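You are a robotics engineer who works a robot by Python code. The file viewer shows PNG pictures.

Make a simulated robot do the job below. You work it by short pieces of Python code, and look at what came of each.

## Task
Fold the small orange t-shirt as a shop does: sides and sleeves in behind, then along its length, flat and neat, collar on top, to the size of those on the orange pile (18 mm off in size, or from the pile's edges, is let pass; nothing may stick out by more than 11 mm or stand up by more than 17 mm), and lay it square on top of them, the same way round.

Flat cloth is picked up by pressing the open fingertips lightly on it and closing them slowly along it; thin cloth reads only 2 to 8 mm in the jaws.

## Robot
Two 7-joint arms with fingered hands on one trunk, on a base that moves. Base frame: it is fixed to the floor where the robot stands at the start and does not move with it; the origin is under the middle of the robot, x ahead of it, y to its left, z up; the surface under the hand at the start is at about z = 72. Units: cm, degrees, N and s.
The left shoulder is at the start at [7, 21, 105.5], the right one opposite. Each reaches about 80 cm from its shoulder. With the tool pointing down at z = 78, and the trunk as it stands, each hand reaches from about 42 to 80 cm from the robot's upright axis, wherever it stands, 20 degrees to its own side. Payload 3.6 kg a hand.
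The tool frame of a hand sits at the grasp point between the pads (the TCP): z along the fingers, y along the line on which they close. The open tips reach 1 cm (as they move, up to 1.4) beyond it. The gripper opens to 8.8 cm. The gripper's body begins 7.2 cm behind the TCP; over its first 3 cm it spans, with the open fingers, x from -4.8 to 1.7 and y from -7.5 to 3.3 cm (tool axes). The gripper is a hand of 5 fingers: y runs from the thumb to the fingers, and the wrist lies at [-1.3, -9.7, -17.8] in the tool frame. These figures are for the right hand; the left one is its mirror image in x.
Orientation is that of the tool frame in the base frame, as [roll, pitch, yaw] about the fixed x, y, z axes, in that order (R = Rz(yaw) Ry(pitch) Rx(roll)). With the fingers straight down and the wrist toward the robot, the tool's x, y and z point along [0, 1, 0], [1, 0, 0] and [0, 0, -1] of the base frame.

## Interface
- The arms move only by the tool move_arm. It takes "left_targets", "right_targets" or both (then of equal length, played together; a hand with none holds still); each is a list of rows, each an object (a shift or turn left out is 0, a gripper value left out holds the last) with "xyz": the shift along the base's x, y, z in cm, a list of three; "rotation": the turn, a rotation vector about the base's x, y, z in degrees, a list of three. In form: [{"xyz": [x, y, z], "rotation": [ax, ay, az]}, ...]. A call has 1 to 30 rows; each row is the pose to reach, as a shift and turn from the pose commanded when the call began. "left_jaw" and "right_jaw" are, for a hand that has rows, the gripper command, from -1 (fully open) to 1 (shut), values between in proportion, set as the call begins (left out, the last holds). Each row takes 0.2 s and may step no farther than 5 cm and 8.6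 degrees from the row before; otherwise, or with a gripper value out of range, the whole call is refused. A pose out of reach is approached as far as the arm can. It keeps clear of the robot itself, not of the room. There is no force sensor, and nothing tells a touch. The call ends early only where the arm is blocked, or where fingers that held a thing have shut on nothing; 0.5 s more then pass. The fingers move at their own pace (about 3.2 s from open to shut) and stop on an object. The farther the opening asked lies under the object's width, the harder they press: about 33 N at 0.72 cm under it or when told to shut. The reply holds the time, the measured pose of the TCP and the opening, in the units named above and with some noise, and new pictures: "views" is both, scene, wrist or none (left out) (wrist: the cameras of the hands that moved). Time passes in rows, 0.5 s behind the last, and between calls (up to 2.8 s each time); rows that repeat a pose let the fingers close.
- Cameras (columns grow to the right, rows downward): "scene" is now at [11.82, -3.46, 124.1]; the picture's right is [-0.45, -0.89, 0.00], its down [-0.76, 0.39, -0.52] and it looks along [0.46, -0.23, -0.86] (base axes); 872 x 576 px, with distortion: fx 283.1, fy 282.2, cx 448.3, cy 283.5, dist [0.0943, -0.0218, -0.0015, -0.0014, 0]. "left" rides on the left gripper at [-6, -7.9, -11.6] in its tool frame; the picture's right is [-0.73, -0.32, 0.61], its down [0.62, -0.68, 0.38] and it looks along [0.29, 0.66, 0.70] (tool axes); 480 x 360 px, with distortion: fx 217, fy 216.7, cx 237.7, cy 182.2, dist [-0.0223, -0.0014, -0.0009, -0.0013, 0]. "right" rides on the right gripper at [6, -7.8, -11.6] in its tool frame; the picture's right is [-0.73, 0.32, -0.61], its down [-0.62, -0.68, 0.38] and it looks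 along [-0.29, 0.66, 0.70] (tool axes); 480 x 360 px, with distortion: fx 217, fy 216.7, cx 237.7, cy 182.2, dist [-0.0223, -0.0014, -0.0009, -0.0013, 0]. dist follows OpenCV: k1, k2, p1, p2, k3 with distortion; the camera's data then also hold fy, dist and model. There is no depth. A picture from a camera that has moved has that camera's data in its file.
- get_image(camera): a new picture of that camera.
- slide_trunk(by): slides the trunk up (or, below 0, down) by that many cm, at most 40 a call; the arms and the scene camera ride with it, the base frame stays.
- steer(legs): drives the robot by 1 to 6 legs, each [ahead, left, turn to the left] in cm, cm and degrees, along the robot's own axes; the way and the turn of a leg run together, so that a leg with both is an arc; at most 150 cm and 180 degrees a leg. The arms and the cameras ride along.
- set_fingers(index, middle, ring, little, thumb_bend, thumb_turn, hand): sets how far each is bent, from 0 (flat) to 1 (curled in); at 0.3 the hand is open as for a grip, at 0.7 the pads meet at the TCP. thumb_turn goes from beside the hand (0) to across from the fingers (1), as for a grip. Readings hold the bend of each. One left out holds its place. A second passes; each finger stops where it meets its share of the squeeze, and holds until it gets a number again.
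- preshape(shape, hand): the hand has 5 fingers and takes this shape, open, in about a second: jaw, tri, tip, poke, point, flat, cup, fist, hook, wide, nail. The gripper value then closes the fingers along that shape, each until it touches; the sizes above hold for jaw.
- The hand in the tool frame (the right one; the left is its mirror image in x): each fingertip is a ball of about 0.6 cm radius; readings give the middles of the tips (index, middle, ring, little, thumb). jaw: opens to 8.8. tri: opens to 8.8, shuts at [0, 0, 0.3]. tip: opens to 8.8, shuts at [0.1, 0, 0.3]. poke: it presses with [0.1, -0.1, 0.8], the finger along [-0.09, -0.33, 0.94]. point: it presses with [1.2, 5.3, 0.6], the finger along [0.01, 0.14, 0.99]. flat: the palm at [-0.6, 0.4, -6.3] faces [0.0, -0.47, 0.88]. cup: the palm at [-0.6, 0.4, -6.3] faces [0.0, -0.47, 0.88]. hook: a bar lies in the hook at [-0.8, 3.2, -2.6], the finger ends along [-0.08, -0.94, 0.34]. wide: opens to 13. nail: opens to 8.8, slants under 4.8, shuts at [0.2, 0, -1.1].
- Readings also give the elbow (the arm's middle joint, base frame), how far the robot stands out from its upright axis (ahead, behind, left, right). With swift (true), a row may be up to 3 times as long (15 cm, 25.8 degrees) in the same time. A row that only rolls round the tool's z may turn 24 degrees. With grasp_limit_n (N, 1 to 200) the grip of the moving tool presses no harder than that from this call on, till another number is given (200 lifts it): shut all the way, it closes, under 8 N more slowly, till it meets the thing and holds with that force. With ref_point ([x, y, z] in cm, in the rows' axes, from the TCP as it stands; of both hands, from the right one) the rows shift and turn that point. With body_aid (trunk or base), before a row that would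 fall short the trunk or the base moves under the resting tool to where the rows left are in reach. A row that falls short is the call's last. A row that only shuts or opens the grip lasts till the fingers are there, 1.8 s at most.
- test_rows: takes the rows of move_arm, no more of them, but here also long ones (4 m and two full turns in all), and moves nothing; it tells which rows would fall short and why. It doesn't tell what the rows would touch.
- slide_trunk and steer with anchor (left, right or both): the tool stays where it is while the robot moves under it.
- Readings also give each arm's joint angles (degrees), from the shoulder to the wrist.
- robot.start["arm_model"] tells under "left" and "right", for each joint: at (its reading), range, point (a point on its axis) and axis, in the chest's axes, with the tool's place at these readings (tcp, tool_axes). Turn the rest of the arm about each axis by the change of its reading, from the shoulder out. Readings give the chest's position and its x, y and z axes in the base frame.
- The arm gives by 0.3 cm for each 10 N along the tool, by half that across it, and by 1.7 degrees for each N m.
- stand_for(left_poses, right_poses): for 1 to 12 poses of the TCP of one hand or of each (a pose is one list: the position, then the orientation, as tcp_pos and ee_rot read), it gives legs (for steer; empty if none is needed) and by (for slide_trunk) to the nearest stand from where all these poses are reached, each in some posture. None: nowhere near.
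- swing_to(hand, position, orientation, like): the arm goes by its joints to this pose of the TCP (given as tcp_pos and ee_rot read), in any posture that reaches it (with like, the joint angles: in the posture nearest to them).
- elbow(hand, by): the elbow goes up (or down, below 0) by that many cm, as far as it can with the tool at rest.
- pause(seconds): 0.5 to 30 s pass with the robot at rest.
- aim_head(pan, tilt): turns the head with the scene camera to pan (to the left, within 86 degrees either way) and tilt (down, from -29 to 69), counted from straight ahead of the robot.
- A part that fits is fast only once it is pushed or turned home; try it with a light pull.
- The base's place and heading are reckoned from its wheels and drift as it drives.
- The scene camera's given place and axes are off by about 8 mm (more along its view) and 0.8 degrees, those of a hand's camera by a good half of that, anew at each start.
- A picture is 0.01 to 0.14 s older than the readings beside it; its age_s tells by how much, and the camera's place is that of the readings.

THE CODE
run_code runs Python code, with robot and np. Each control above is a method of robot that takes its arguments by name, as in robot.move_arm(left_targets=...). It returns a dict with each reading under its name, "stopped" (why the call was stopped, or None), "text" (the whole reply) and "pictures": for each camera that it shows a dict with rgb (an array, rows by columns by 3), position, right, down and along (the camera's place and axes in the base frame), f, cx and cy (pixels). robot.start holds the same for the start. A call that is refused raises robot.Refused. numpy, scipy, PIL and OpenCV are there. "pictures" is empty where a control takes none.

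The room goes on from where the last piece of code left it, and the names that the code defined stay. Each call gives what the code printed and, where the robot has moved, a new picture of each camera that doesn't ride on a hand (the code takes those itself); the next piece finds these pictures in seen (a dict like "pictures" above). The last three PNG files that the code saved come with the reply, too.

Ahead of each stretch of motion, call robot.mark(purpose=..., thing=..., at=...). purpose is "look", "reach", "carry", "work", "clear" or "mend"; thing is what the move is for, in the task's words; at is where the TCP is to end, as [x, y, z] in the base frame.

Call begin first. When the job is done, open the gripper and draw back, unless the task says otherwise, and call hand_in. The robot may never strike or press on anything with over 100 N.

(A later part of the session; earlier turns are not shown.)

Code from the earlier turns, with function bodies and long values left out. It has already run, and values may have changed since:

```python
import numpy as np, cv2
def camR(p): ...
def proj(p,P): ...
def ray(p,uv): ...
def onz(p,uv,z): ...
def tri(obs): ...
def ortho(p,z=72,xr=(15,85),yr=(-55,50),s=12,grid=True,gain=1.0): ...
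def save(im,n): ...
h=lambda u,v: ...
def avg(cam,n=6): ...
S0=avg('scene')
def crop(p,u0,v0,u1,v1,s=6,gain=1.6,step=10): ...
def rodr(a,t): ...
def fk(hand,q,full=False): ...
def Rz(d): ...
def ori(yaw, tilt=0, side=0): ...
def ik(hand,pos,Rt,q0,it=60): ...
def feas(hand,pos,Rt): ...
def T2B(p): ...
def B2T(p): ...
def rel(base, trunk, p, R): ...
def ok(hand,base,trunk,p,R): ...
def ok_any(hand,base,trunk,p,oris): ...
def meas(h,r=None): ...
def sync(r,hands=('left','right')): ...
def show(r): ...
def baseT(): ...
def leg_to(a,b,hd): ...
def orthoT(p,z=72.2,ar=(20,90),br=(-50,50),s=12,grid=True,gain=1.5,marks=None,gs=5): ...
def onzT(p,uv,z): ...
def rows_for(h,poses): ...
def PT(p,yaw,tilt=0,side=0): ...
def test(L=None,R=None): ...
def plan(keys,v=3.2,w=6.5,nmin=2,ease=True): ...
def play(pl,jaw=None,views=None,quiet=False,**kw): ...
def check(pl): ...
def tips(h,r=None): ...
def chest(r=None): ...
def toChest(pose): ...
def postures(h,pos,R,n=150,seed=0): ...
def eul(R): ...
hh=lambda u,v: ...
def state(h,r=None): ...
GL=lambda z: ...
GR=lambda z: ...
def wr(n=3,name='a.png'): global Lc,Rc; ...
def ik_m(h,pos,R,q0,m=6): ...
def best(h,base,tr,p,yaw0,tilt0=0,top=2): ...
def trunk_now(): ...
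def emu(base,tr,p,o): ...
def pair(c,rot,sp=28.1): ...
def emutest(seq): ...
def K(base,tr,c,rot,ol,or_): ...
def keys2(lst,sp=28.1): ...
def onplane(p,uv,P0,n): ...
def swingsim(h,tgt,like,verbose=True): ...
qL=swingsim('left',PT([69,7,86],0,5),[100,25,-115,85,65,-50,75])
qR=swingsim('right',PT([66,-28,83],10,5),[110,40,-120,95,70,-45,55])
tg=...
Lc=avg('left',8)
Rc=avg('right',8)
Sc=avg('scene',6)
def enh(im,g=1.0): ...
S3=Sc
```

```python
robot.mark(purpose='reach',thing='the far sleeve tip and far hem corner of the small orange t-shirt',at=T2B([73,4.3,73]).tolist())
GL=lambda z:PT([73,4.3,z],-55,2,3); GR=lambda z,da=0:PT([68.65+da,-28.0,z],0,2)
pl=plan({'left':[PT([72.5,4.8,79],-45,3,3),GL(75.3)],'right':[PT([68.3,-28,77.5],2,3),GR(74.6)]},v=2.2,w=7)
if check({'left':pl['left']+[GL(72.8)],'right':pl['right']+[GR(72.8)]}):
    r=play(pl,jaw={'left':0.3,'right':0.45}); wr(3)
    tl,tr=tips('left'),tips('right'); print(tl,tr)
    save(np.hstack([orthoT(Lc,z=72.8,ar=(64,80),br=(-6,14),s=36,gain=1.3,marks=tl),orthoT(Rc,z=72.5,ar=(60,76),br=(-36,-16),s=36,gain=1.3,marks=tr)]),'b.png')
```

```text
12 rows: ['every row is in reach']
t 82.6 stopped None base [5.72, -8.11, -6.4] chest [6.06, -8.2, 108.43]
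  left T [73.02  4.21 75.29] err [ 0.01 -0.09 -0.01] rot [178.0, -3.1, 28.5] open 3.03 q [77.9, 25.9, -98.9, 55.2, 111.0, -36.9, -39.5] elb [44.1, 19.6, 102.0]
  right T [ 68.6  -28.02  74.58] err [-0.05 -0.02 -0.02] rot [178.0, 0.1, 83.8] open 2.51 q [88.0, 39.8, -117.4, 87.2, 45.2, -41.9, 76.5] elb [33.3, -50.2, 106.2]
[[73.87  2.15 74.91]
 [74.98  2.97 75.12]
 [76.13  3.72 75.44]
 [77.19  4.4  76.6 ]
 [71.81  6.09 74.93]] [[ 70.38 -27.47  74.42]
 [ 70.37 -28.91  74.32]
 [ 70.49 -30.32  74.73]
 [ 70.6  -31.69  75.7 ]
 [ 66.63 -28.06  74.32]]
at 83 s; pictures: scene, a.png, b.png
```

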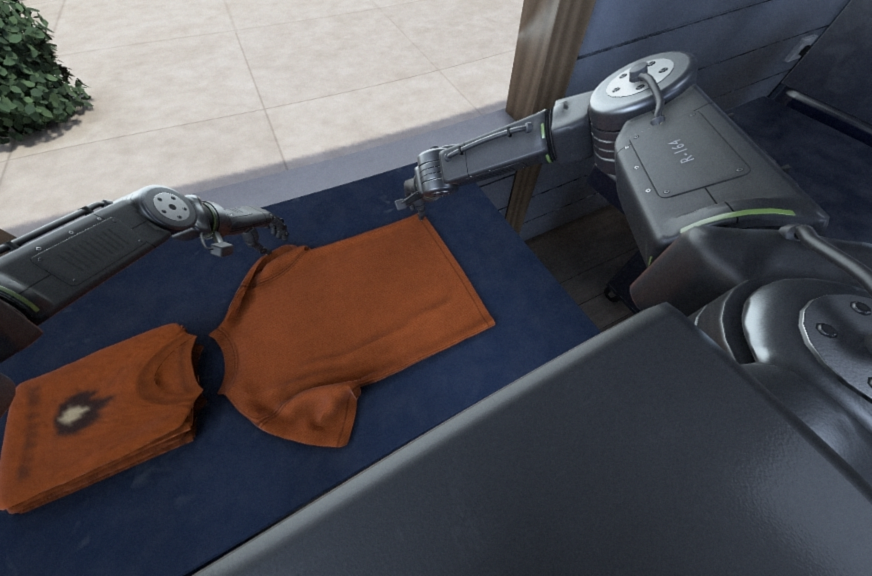

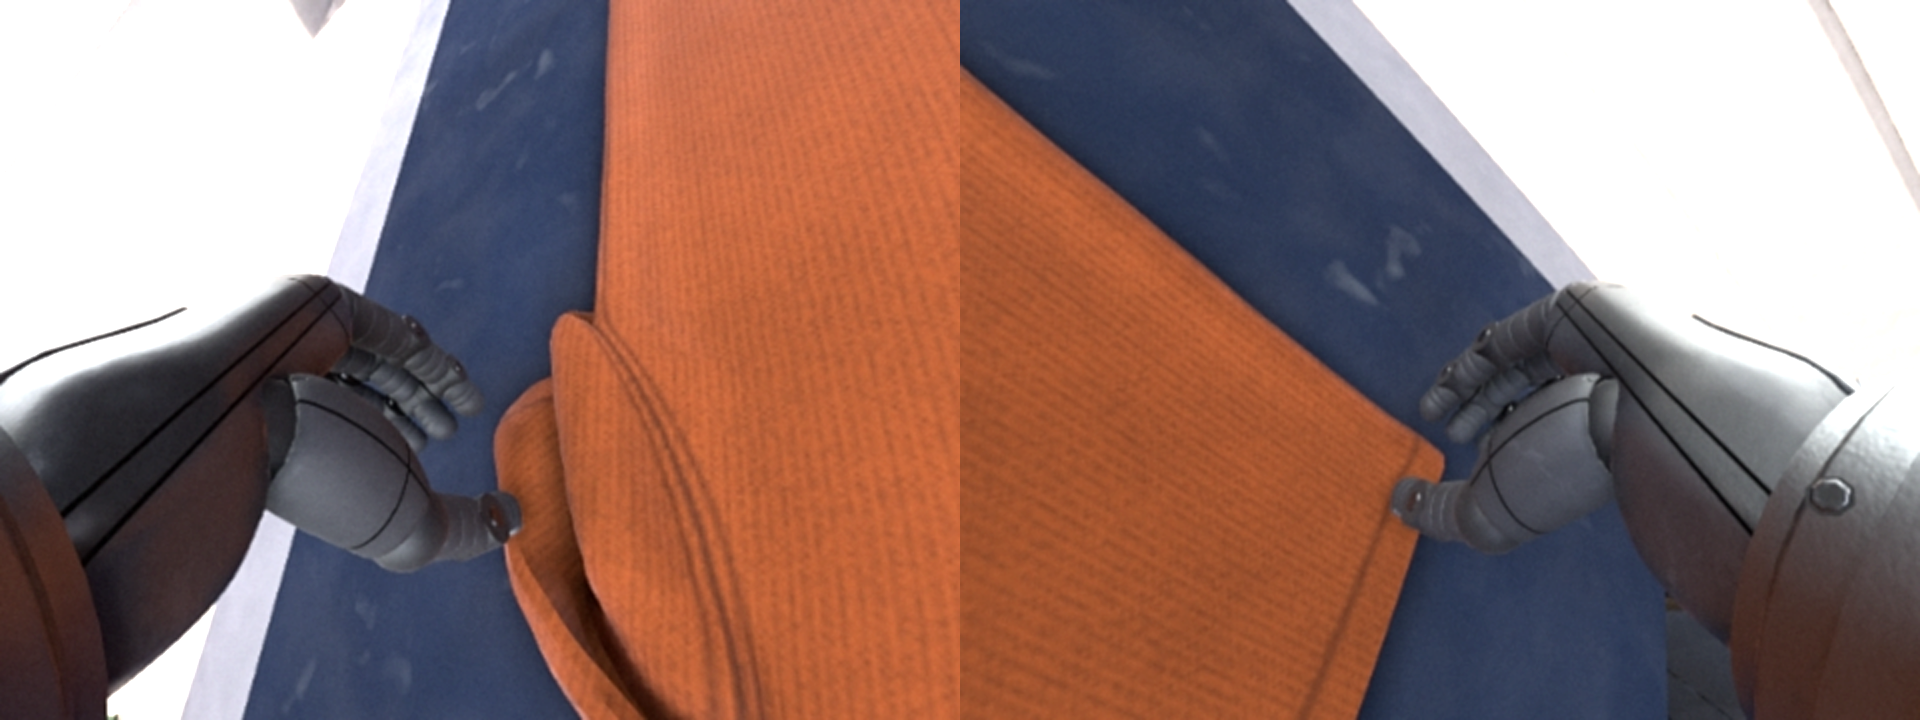

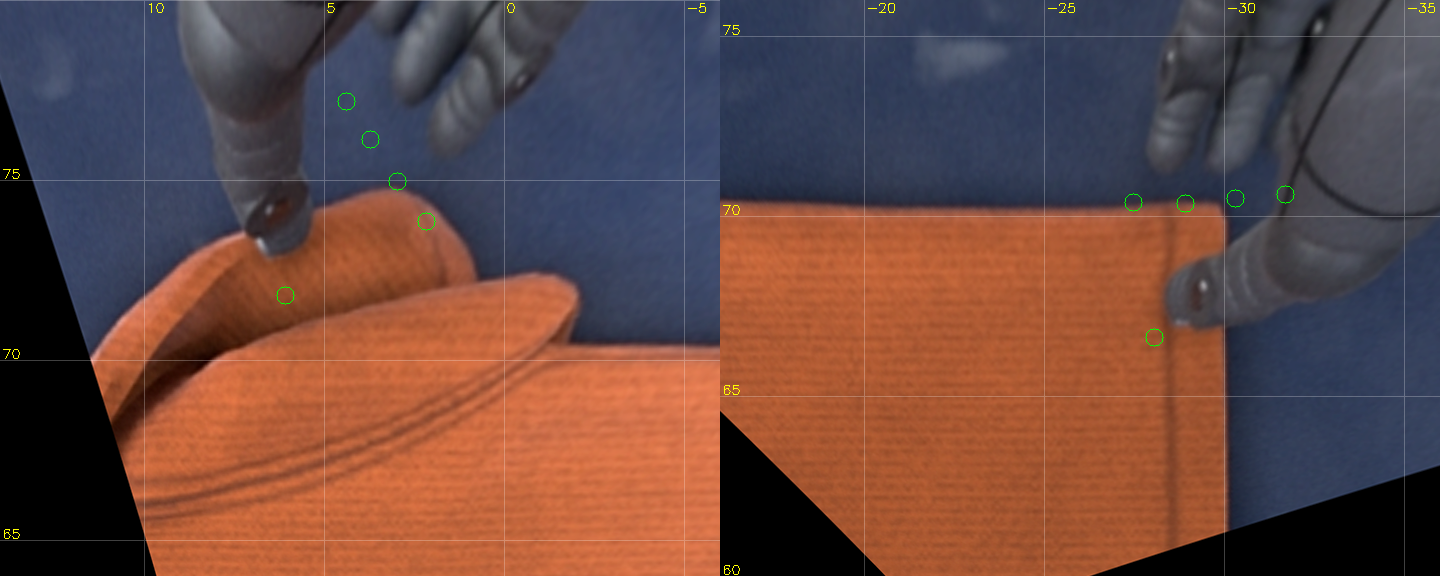

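```python
r=play(plan({'left':[GL(72.9)],'right':[GR(72.85,-0.25)]},v=0.9),quiet=True); print(state('left'),'\n',state('right'))
wr(1,'b.png')
sft=[0.2,0.45,0.7,0.9,1.0,1.0,1.0]
r=play({'left':[GL(72.9)]*7,'right':[GR(72.85,-0.25-s) for s in sft]},jaw=1.0); print(state('left'),'\n',state('right')); print(r['left_fingertips'],r['right_fingertips'])
wr(2)
```

```text
dz 0.27 tipz [72.79 73.   73.32 72.94] bend [0.56, 0.56, 0.55, 0.56, 0.56, 1.0] rot [178.1, -3.1, 28.6] 
 dz 0.29 tipz [72.98 72.88 73.29 72.88] bend [0.59, 0.59, 0.59, 0.59, 0.59, 1.0] rot [178.0, 0.1, 83.9]
t 86.1 stopped None base [5.72, -8.11, -6.4] chest [5.93, -8.14, 108.31]
  left T [73.07  4.33 73.1 ] err [0.07 0.03 0.2 ] rot [178.0, -3.1, 28.6] open 0.0 q [74.9, 24.2, -97.2, 51.2, 111.6, -36.5, -43.0] elb [44.0, 18.8, 100.3]
  right T [ 67.41 -27.94  73.12] err [0.02 0.06 0.27] rot [177.9, 0.2, 83.9] open 0.0 q [86.8, 40.2, -118.5, 88.8, 41.5, -41.7, 80.2] elb [33.1, -50.3, 105.6]
dz 0.20 tipz [72.71 73.05 73.01 72.97] bend [0.68, 0.73, 0.72, 0.72, 0.71, 1.0] rot [178.0, -3.1, 28.6] 
 dz 0.27 tipz [72.7  72.71 73.01 72.92] bend [0.7, 0.71, 0.72, 0.72, 0.74, 1.0] rot [177.9, 0.2, 83.9]
[[-0.56, 0.4, 0.37], [0.87, -0.28, 0.09], [2.32, -0.12, 0.21], [3.63, -0.03, -0.96], [0.16, -0.37, 0.13]] [[0.47, 0.16, 0.42], [-1.04, 0.1, 0.42], [-2.28, -0.27, 0.11], [-3.59, -0.03, -1.03], [-0.1, -0.32, 0.19]]
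at 86 s; pictures: scene, b.png, a.png
```

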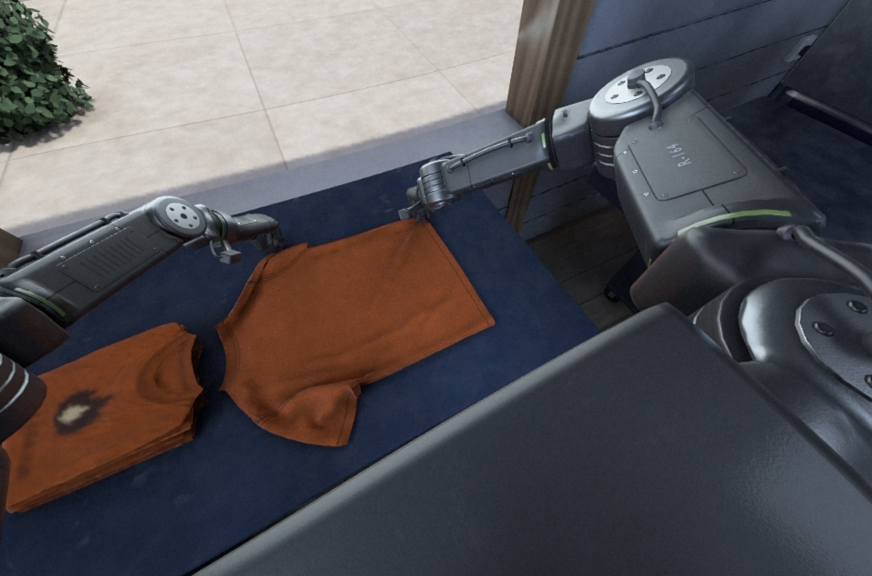

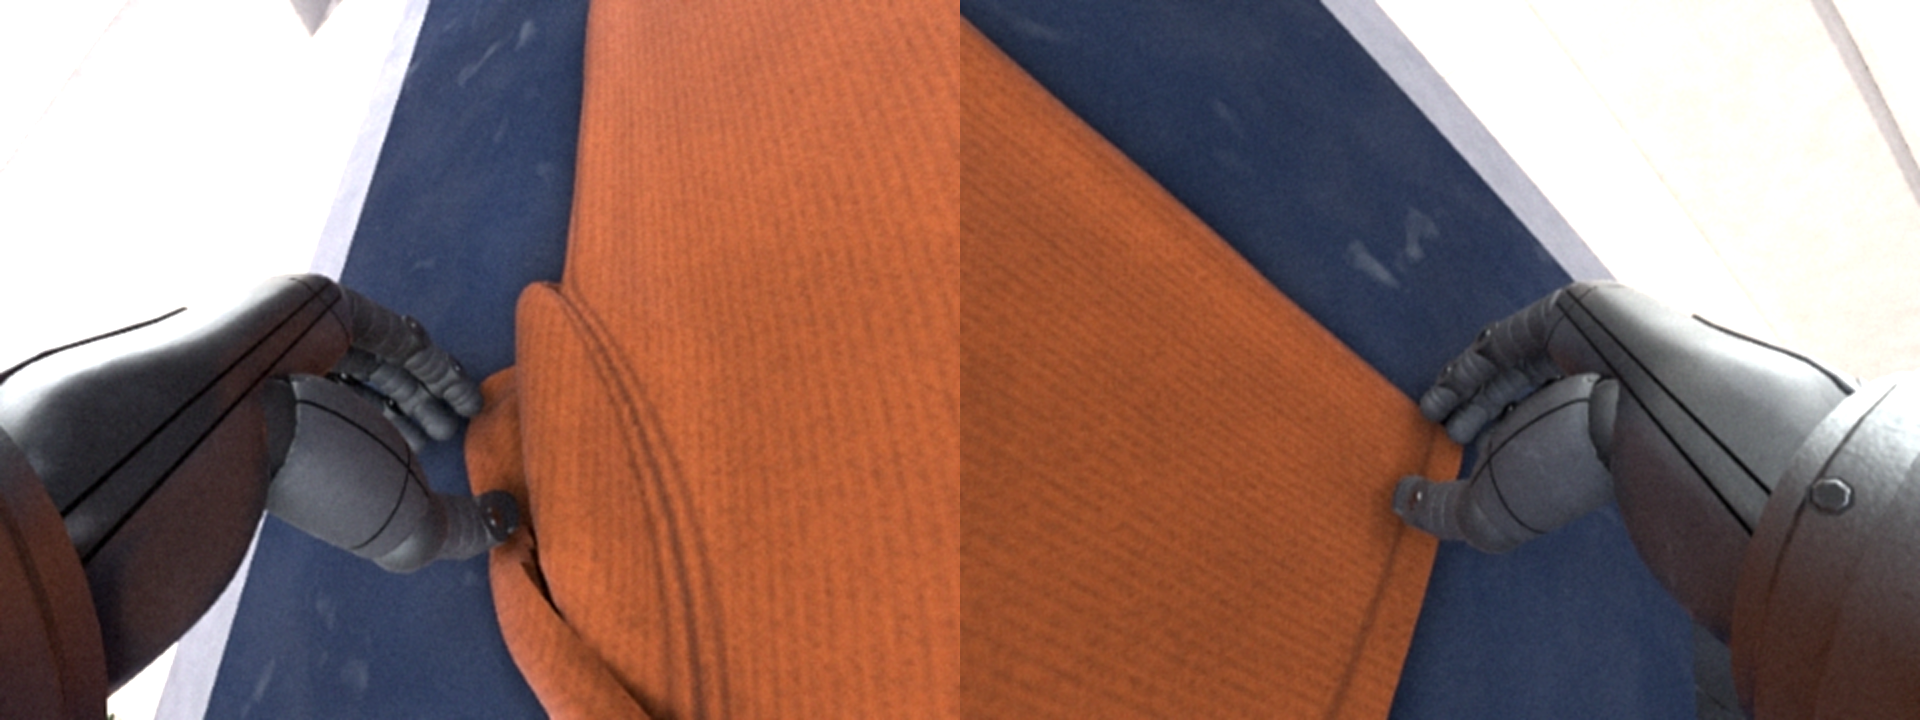

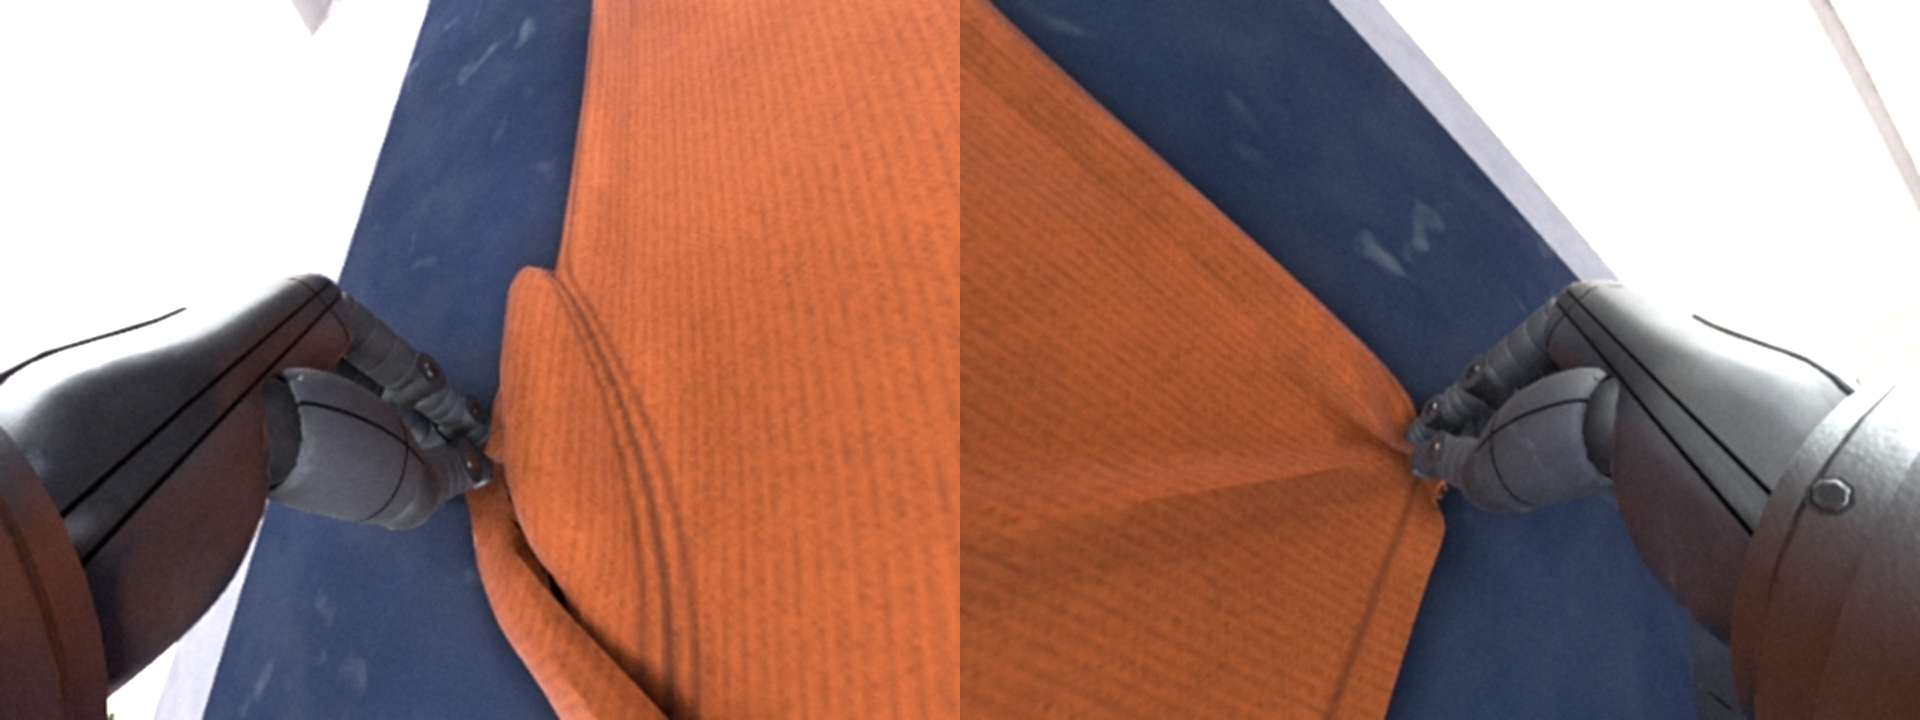

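```python
robot.mark(purpose='work',thing='fold the far side and sleeve of the small orange t-shirt in',at=T2B([47,7,75]).tolist())
pl=plan({'left':[PT([75,5.3,76],-42,6,3),PT([73,6.8,82],-18,10,0)],'right':[PT([67.2,-28,74.4],0,3),PT([66.2,-28,76],0,5)]},v=1.3,w=5)
if check(pl):
    r=play(pl); wr(2); print(r['left_fingertips'],r['right_fingertips'])
```

```text
10 rows: ['every row is in reach']
t 88.8 stopped None base [5.72, -8.11, -6.4] chest [6.04, -8.19, 108.43]
  left T [73.04  6.74 82.1 ] err [ 0.03 -0.07  0.1 ] rot [170.1, 0.1, 65.3] open 0.0 q [94.6, 35.2, -116.5, 82.7, 55.4, -29.8, 56.9] elb [43.1, 24.5, 109.3]
  right T [ 66.2  -27.96  76.03] err [0.   0.04 0.03] rot [175.0, 0.2, 84.0] open 0.0 q [88.9, 44.7, -116.9, 97.1, 36.6, -46.1, 83.2] elb [31.6, -52.0, 106.7]
[[-0.71, 0.38, 0.49], [0.88, -0.18, 0.16], [2.24, -0.14, 0.04], [3.63, -0.03, -0.96], [0.1, -0.06, -0.04]] [[0.47, 0.16, 0.42], [-1.04, 0.1, 0.42], [-2.28, -0.27, 0.11], [-3.59, -0.03, -1.03], [0.01, -0.18, 0.19]]
at 89 s; pictures: scene, a.png
```

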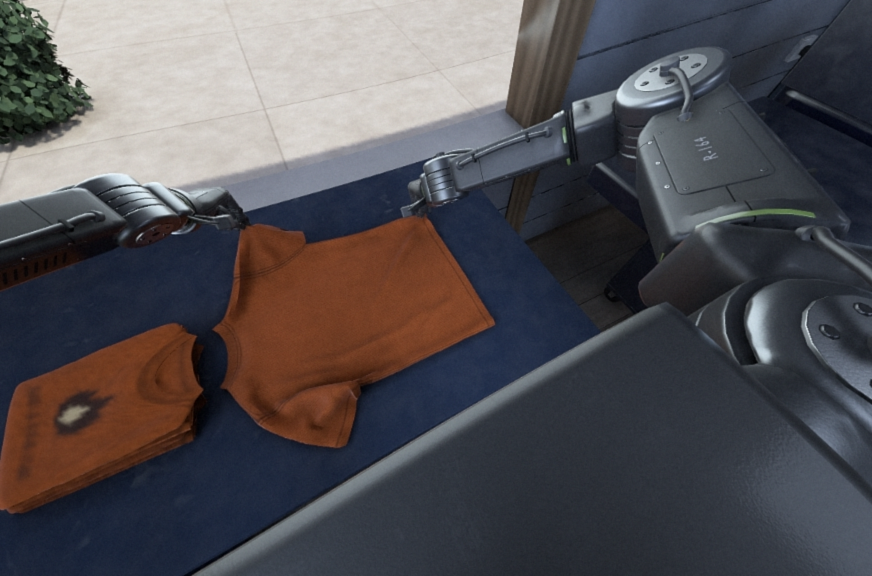

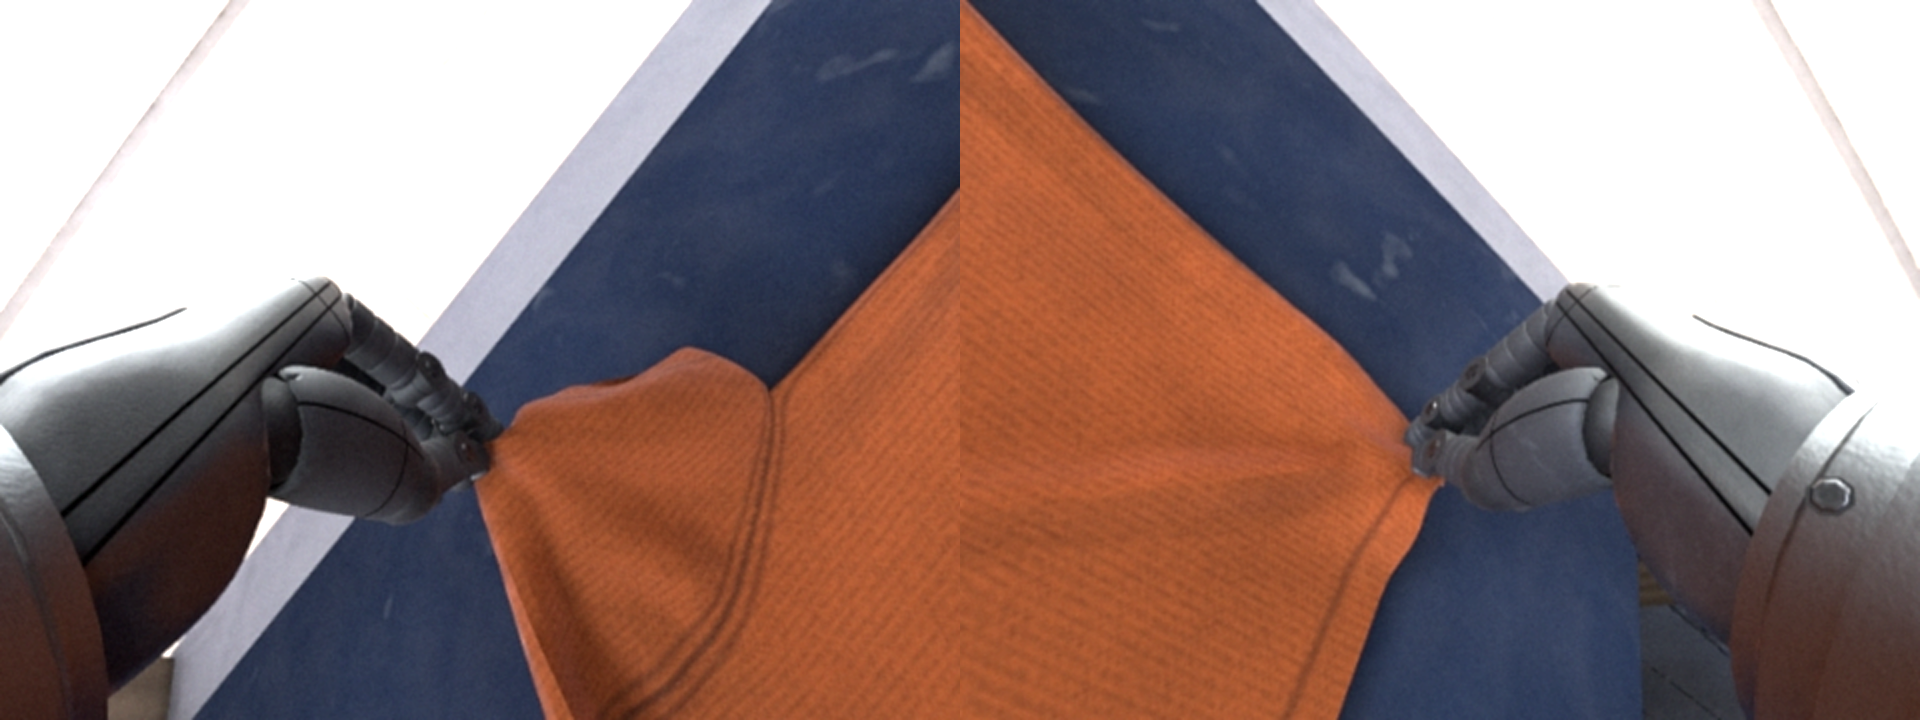

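```python
AF=62.3
def arc(af,rad,deg,sgn=1,z0=73.1): return af+sgn*rad*np.cos(np.radians(deg)),z0+rad*np.sin(np.radians(deg))
kL=[];kR=[]
for d,tl_,rl,rr in ((65,12,14.6,5.2),(95,14,14.4,5.2),(125,16,14.3,5.2),(155,18,14.3,5.2)):
    a,z=arc(AF,rl,d); kL.append(PT([a,7,z],-15,tl_,0))
    a,z=arc(AF,rr,d); kR.append(PT([a,-28.2,z],0,tl_+3,0))
pl=plan({'left':kL,'right':kR},v=2.0,w=5)
if check(pl):
    r=play(pl); wr(2); Sc=avg('scene',3); save(orthoT(Sc,z=72.7,ar=(24,78),br=(-34,24),s=18,gain=1.6),'b.png')
```

```text
17 rows: ['every row is in reach']
t 92.7 stopped None base [5.72, -8.11, -6.4] chest [5.92, -8.16, 108.42]
  left T [49.35  6.95 79.21] err [ 0.   -0.05  0.07] rot [162.2, -0.1, 68.5] open 0.0 q [80.7, 59.7, -118.1, 138.7, -1.1, -63.6, 95.5] elb [34.9, 35.1, 104.2]
  right T [ 57.54 -28.16  75.3 ] err [-0.04  0.05  0.  ] rot [159.1, 0.0, 83.8] open 0.0 q [76.6, 56.9, -115.6, 120.6, -3.6, -61.7, 105.3] elb [25.6, -55.9, 102.8]
at 93 s; pictures: scene, a.png, b.png
```

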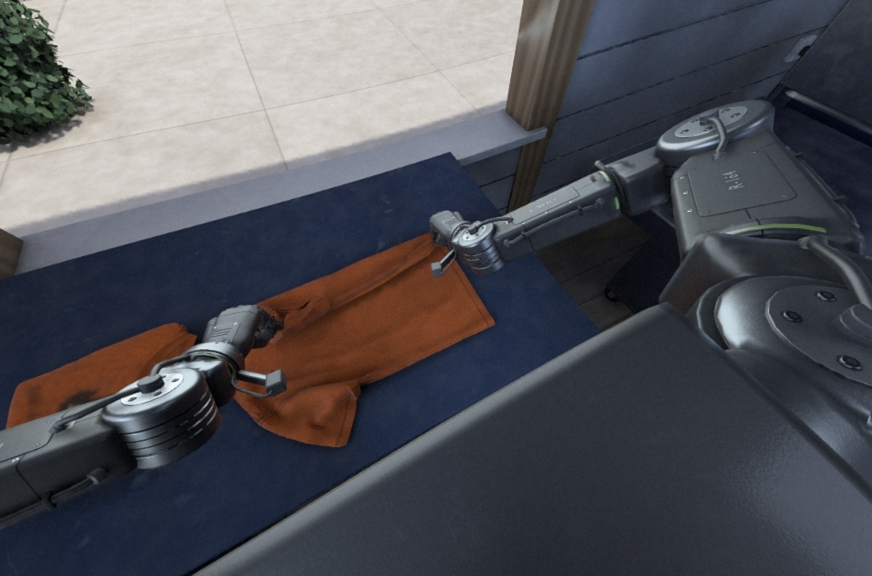

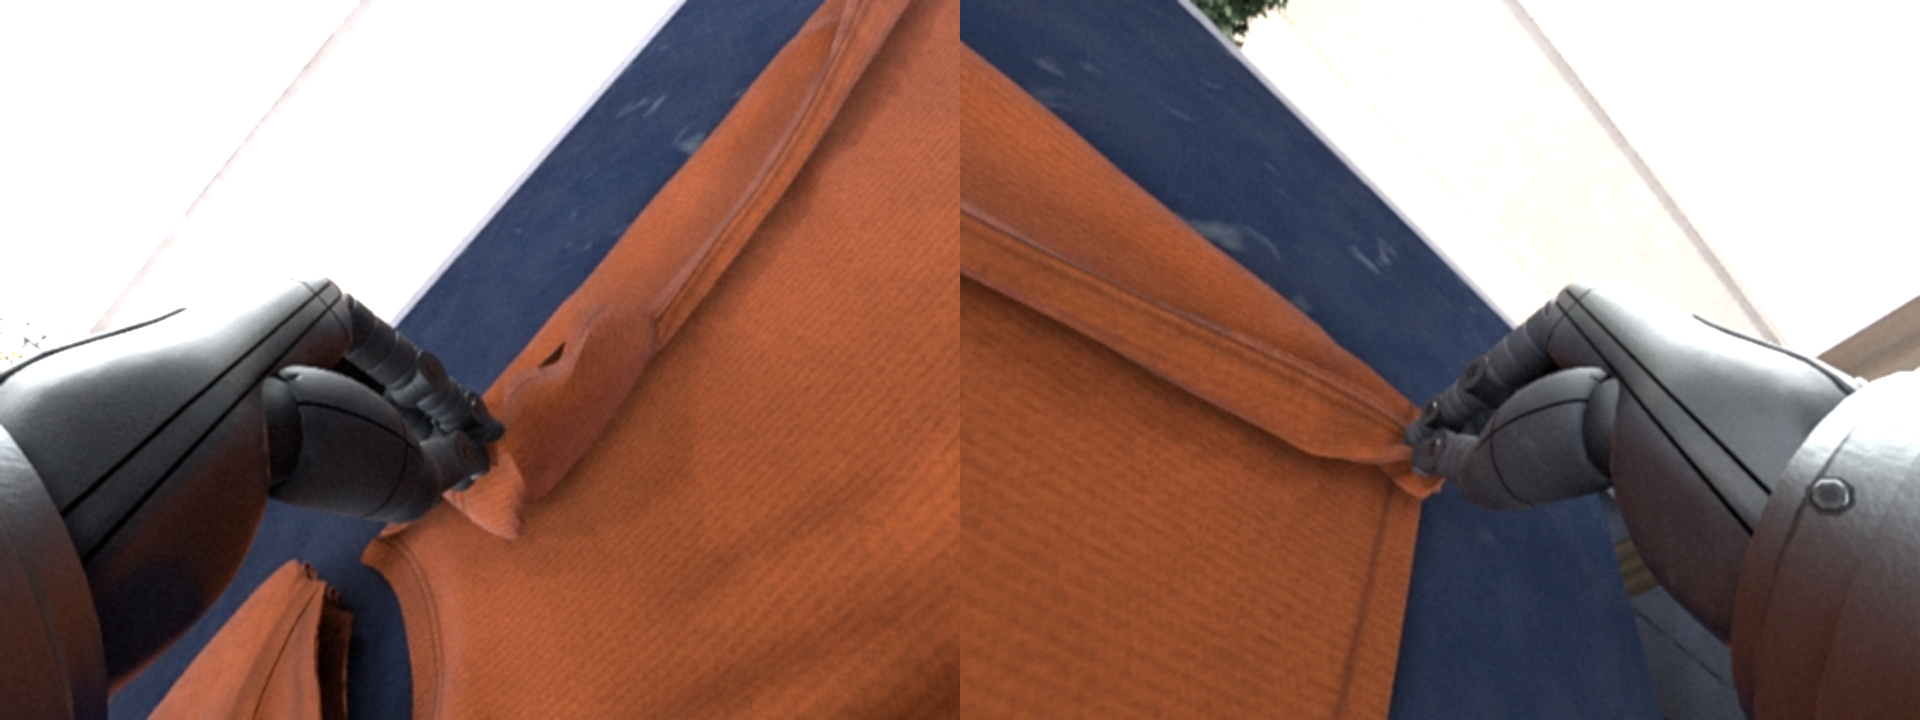

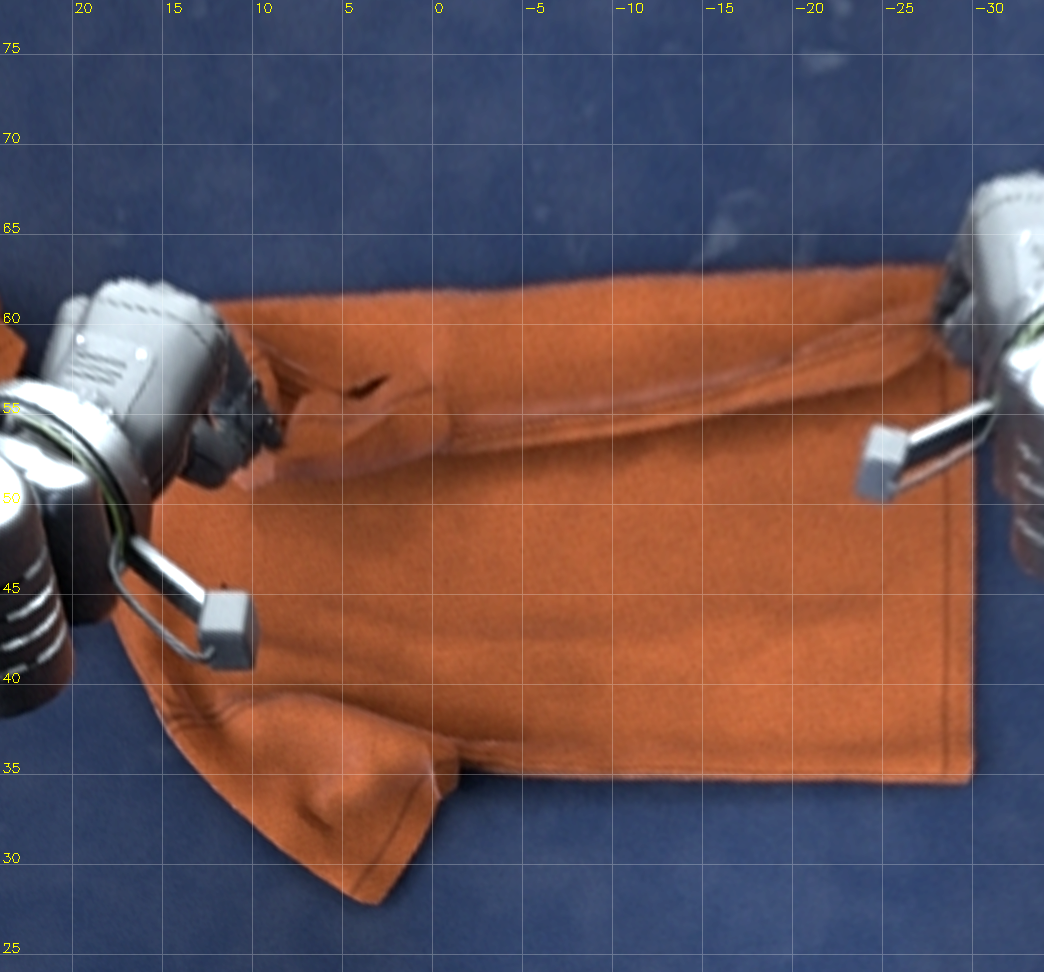

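```python
pl=plan({'left':[PT([51.3,8,78.2],-15,18,0),PT([51.2,8,75.2],-15,20,0)],'right':[PT([57.4,-28.2,75],0,21,0),PT([57.1,-28.2,74.6],0,21,0)]},v=1.2,w=5)
if check(pl):
    r=play(pl); wr(2); Sc=avg('scene',3); save(orthoT(Sc,z=72.7,ar=(24,78),br=(-34,24),s=18,gain=1.6),'b.png')
```

```text
7 rows: ['every row is in reach']
t 94.6 stopped None base [5.72, -8.11, -6.4] chest [5.92, -8.16, 108.45]
  left T [51.23  7.96 75.23] err [ 0.02 -0.04  0.03] rot [160.0, -0.1, 68.4] open 0.0 q [73.8, 58.8, -117.6, 130.3, -10.8, -58.2, 99.5] elb [34.6, 34.8, 102.1]
  right T [ 57.08 -28.15  74.61] err [-0.01  0.06  0.01] rot [159.2, 0.0, 83.8] open 0.0 q [76.8, 56.4, -117.6, 120.5, -5.1, -62.1, 107.2] elb [25.8, -55.8, 102.8]
at 95 s; pictures: scene, a.png, b.png
```

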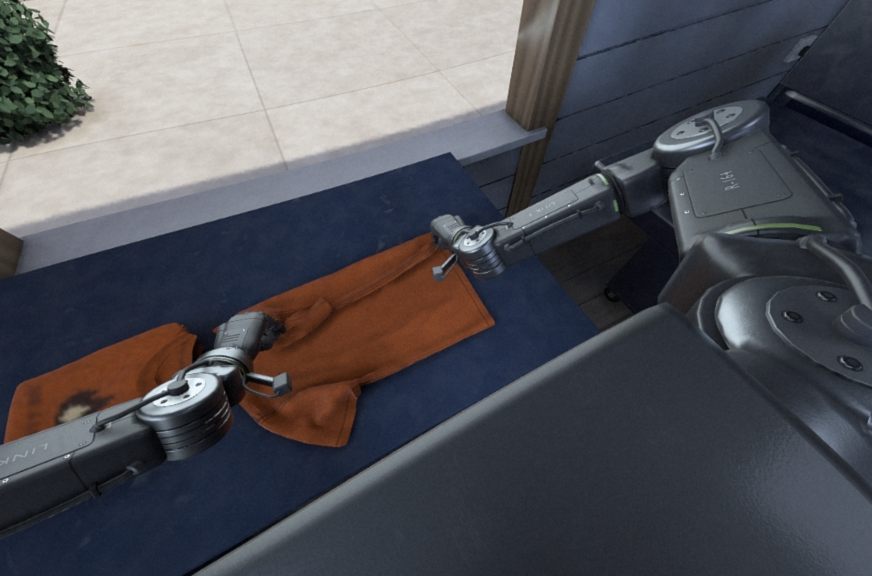

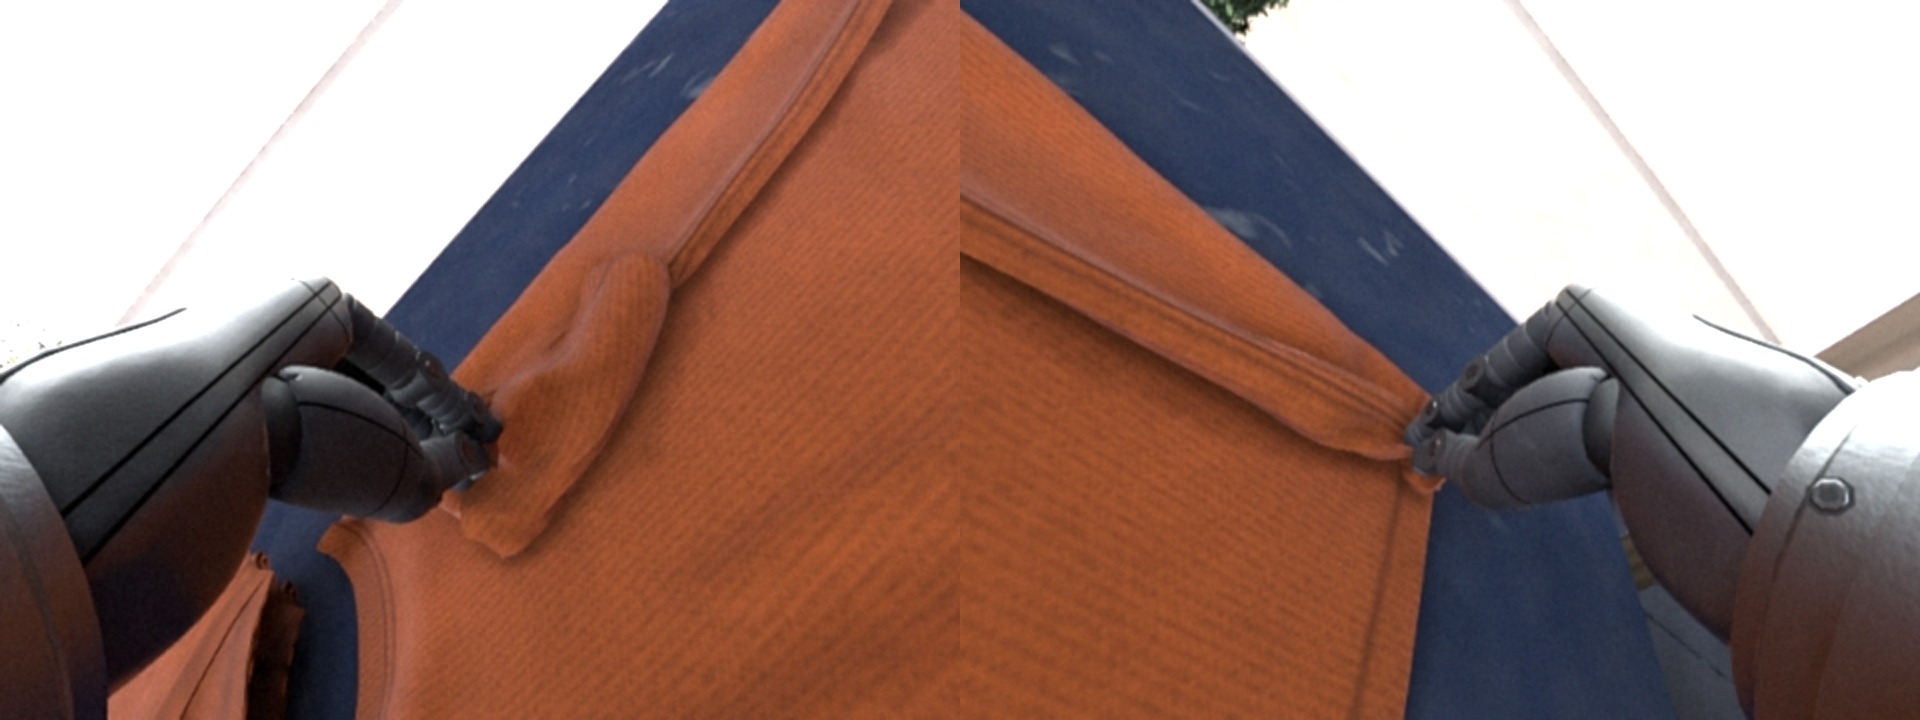

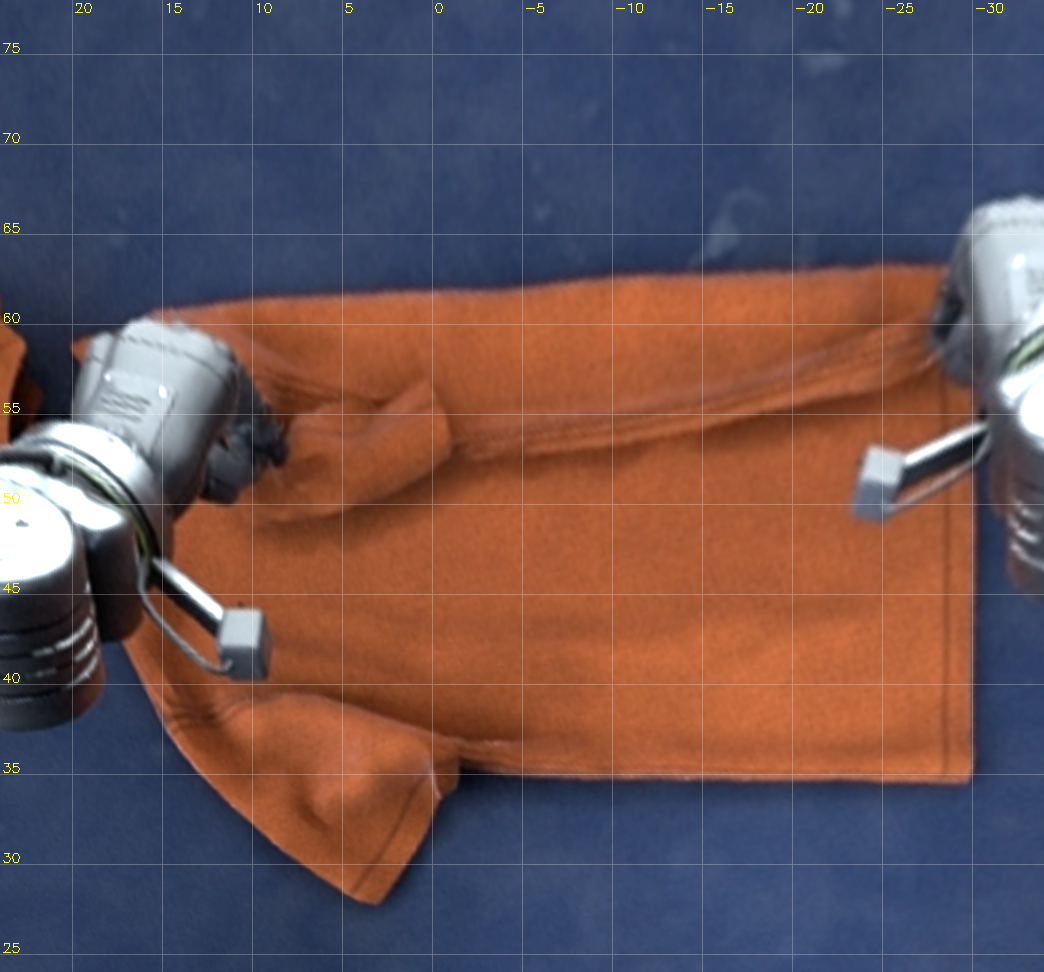

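```python
robot.mark(purpose='mend',thing='set the far fold of the small orange t-shirt further out at the shoulder',at=T2B([50,8,75]).tolist())
pl=plan({'left':[PT([55,7.8,80.5],-15,16,0),PT([62,7.5,83.8],-15,12,0),PT([68,7.3,83],-15,10,0)]},v=2.0,w=5)
if check(pl):
    r=play(pl); wr(2); Sc=avg('scene',3); save(orthoT(Sc,z=72.7,ar=(24,78),br=(-34,24),s=18,gain=1.6),'b.png')
```

```text
13 rows: ['every row is in reach']
t 97.7 stopped None base [5.72, -8.11, -6.4] chest [5.98, -8.18, 108.76]
  left T [68.02  7.21 83.09] err [ 0.01 -0.09  0.09] rot [169.6, -0.1, 68.4] open 0.0 q [96.1, 42.3, -116.2, 98.7, 42.0, -38.7, 71.6] elb [41.3, 27.9, 110.1]
  right T [ 57.04 -28.21  74.59] err [-0.06 -0.   -0.01] rot [159.2, 0.0, 83.8] open 0.0 q [76.4, 56.4, -117.7, 120.2, -5.7, -62.0, 107.5] elb [25.8, -55.8, 103.0]
at 98 s; pictures: scene, a.png, b.png
```

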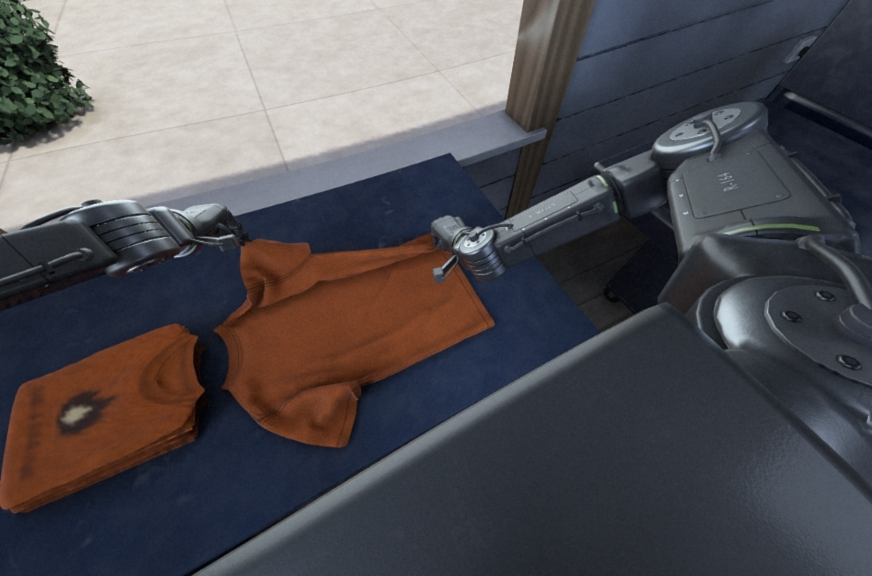

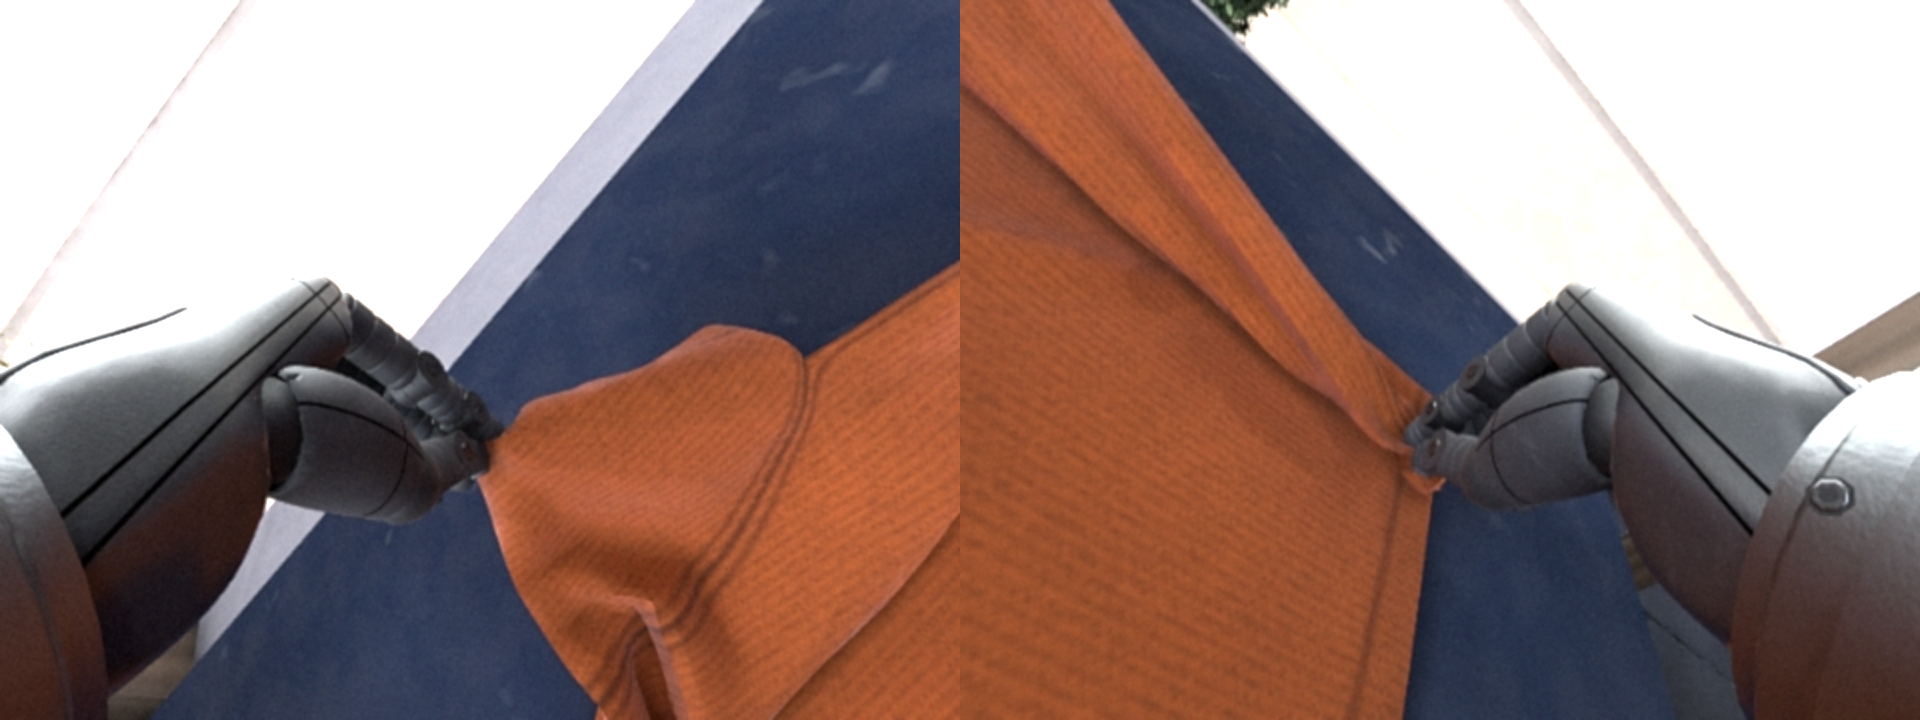

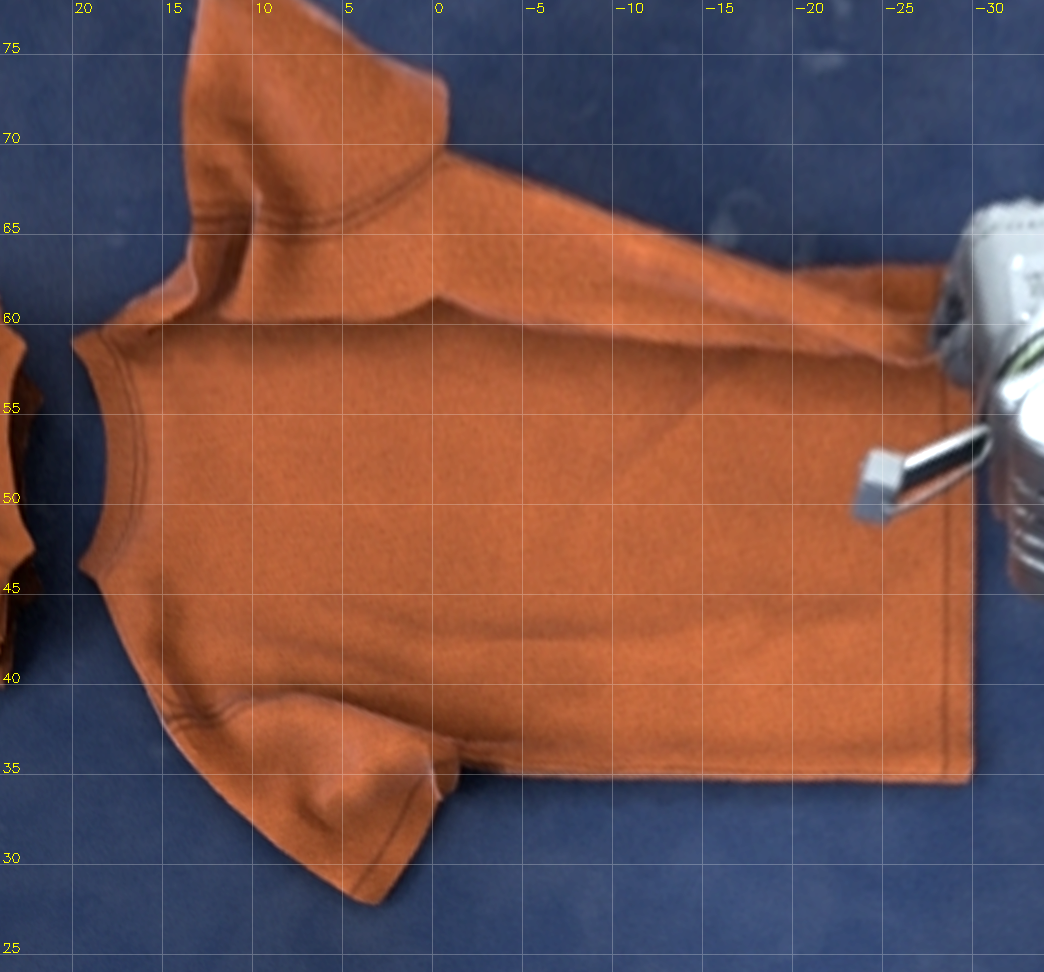

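```python
pl=plan({'left':[PT([72,6.8,81],-15,8,0),PT([75.8,6.5,78],-15,6,0)],'right':[PT([60.5,-28.2,77],0,14,0),PT([65.3,-28.1,76.3],0,8,0)]},v=1.6,w=5)
if check(pl):
    r=play(pl); wr(1); Sc=avg('scene',3); save(orthoT(Sc,z=72.7,ar=(24,84),br=(-34,24),s=16,gain=1.6),'b.png')
```

```text
8 rows: ['every row is in reach']
t 100.1 stopped None base [5.72, -8.11, -6.4] chest [6.06, -8.21, 108.52]
  left T [75.94  6.47 78.01] err [ 0.13 -0.04  0.01] rot [173.9, 0.0, 68.7] open 0.0 q [91.5, 25.4, -121.6, 67.0, 67.5, -26.1, 51.1] elb [44.8, 19.6, 107.8]
  right T [ 65.29 -28.12  76.28] err [-0.01 -0.01 -0.02] rot [172.1, 0.3, 84.0] open 0.0 q [88.1, 46.9, -116.8, 101.2, 29.6, -47.8, 88.1] elb [30.7, -52.8, 106.4]
at 100 s; pictures: scene, a.png, b.png
```

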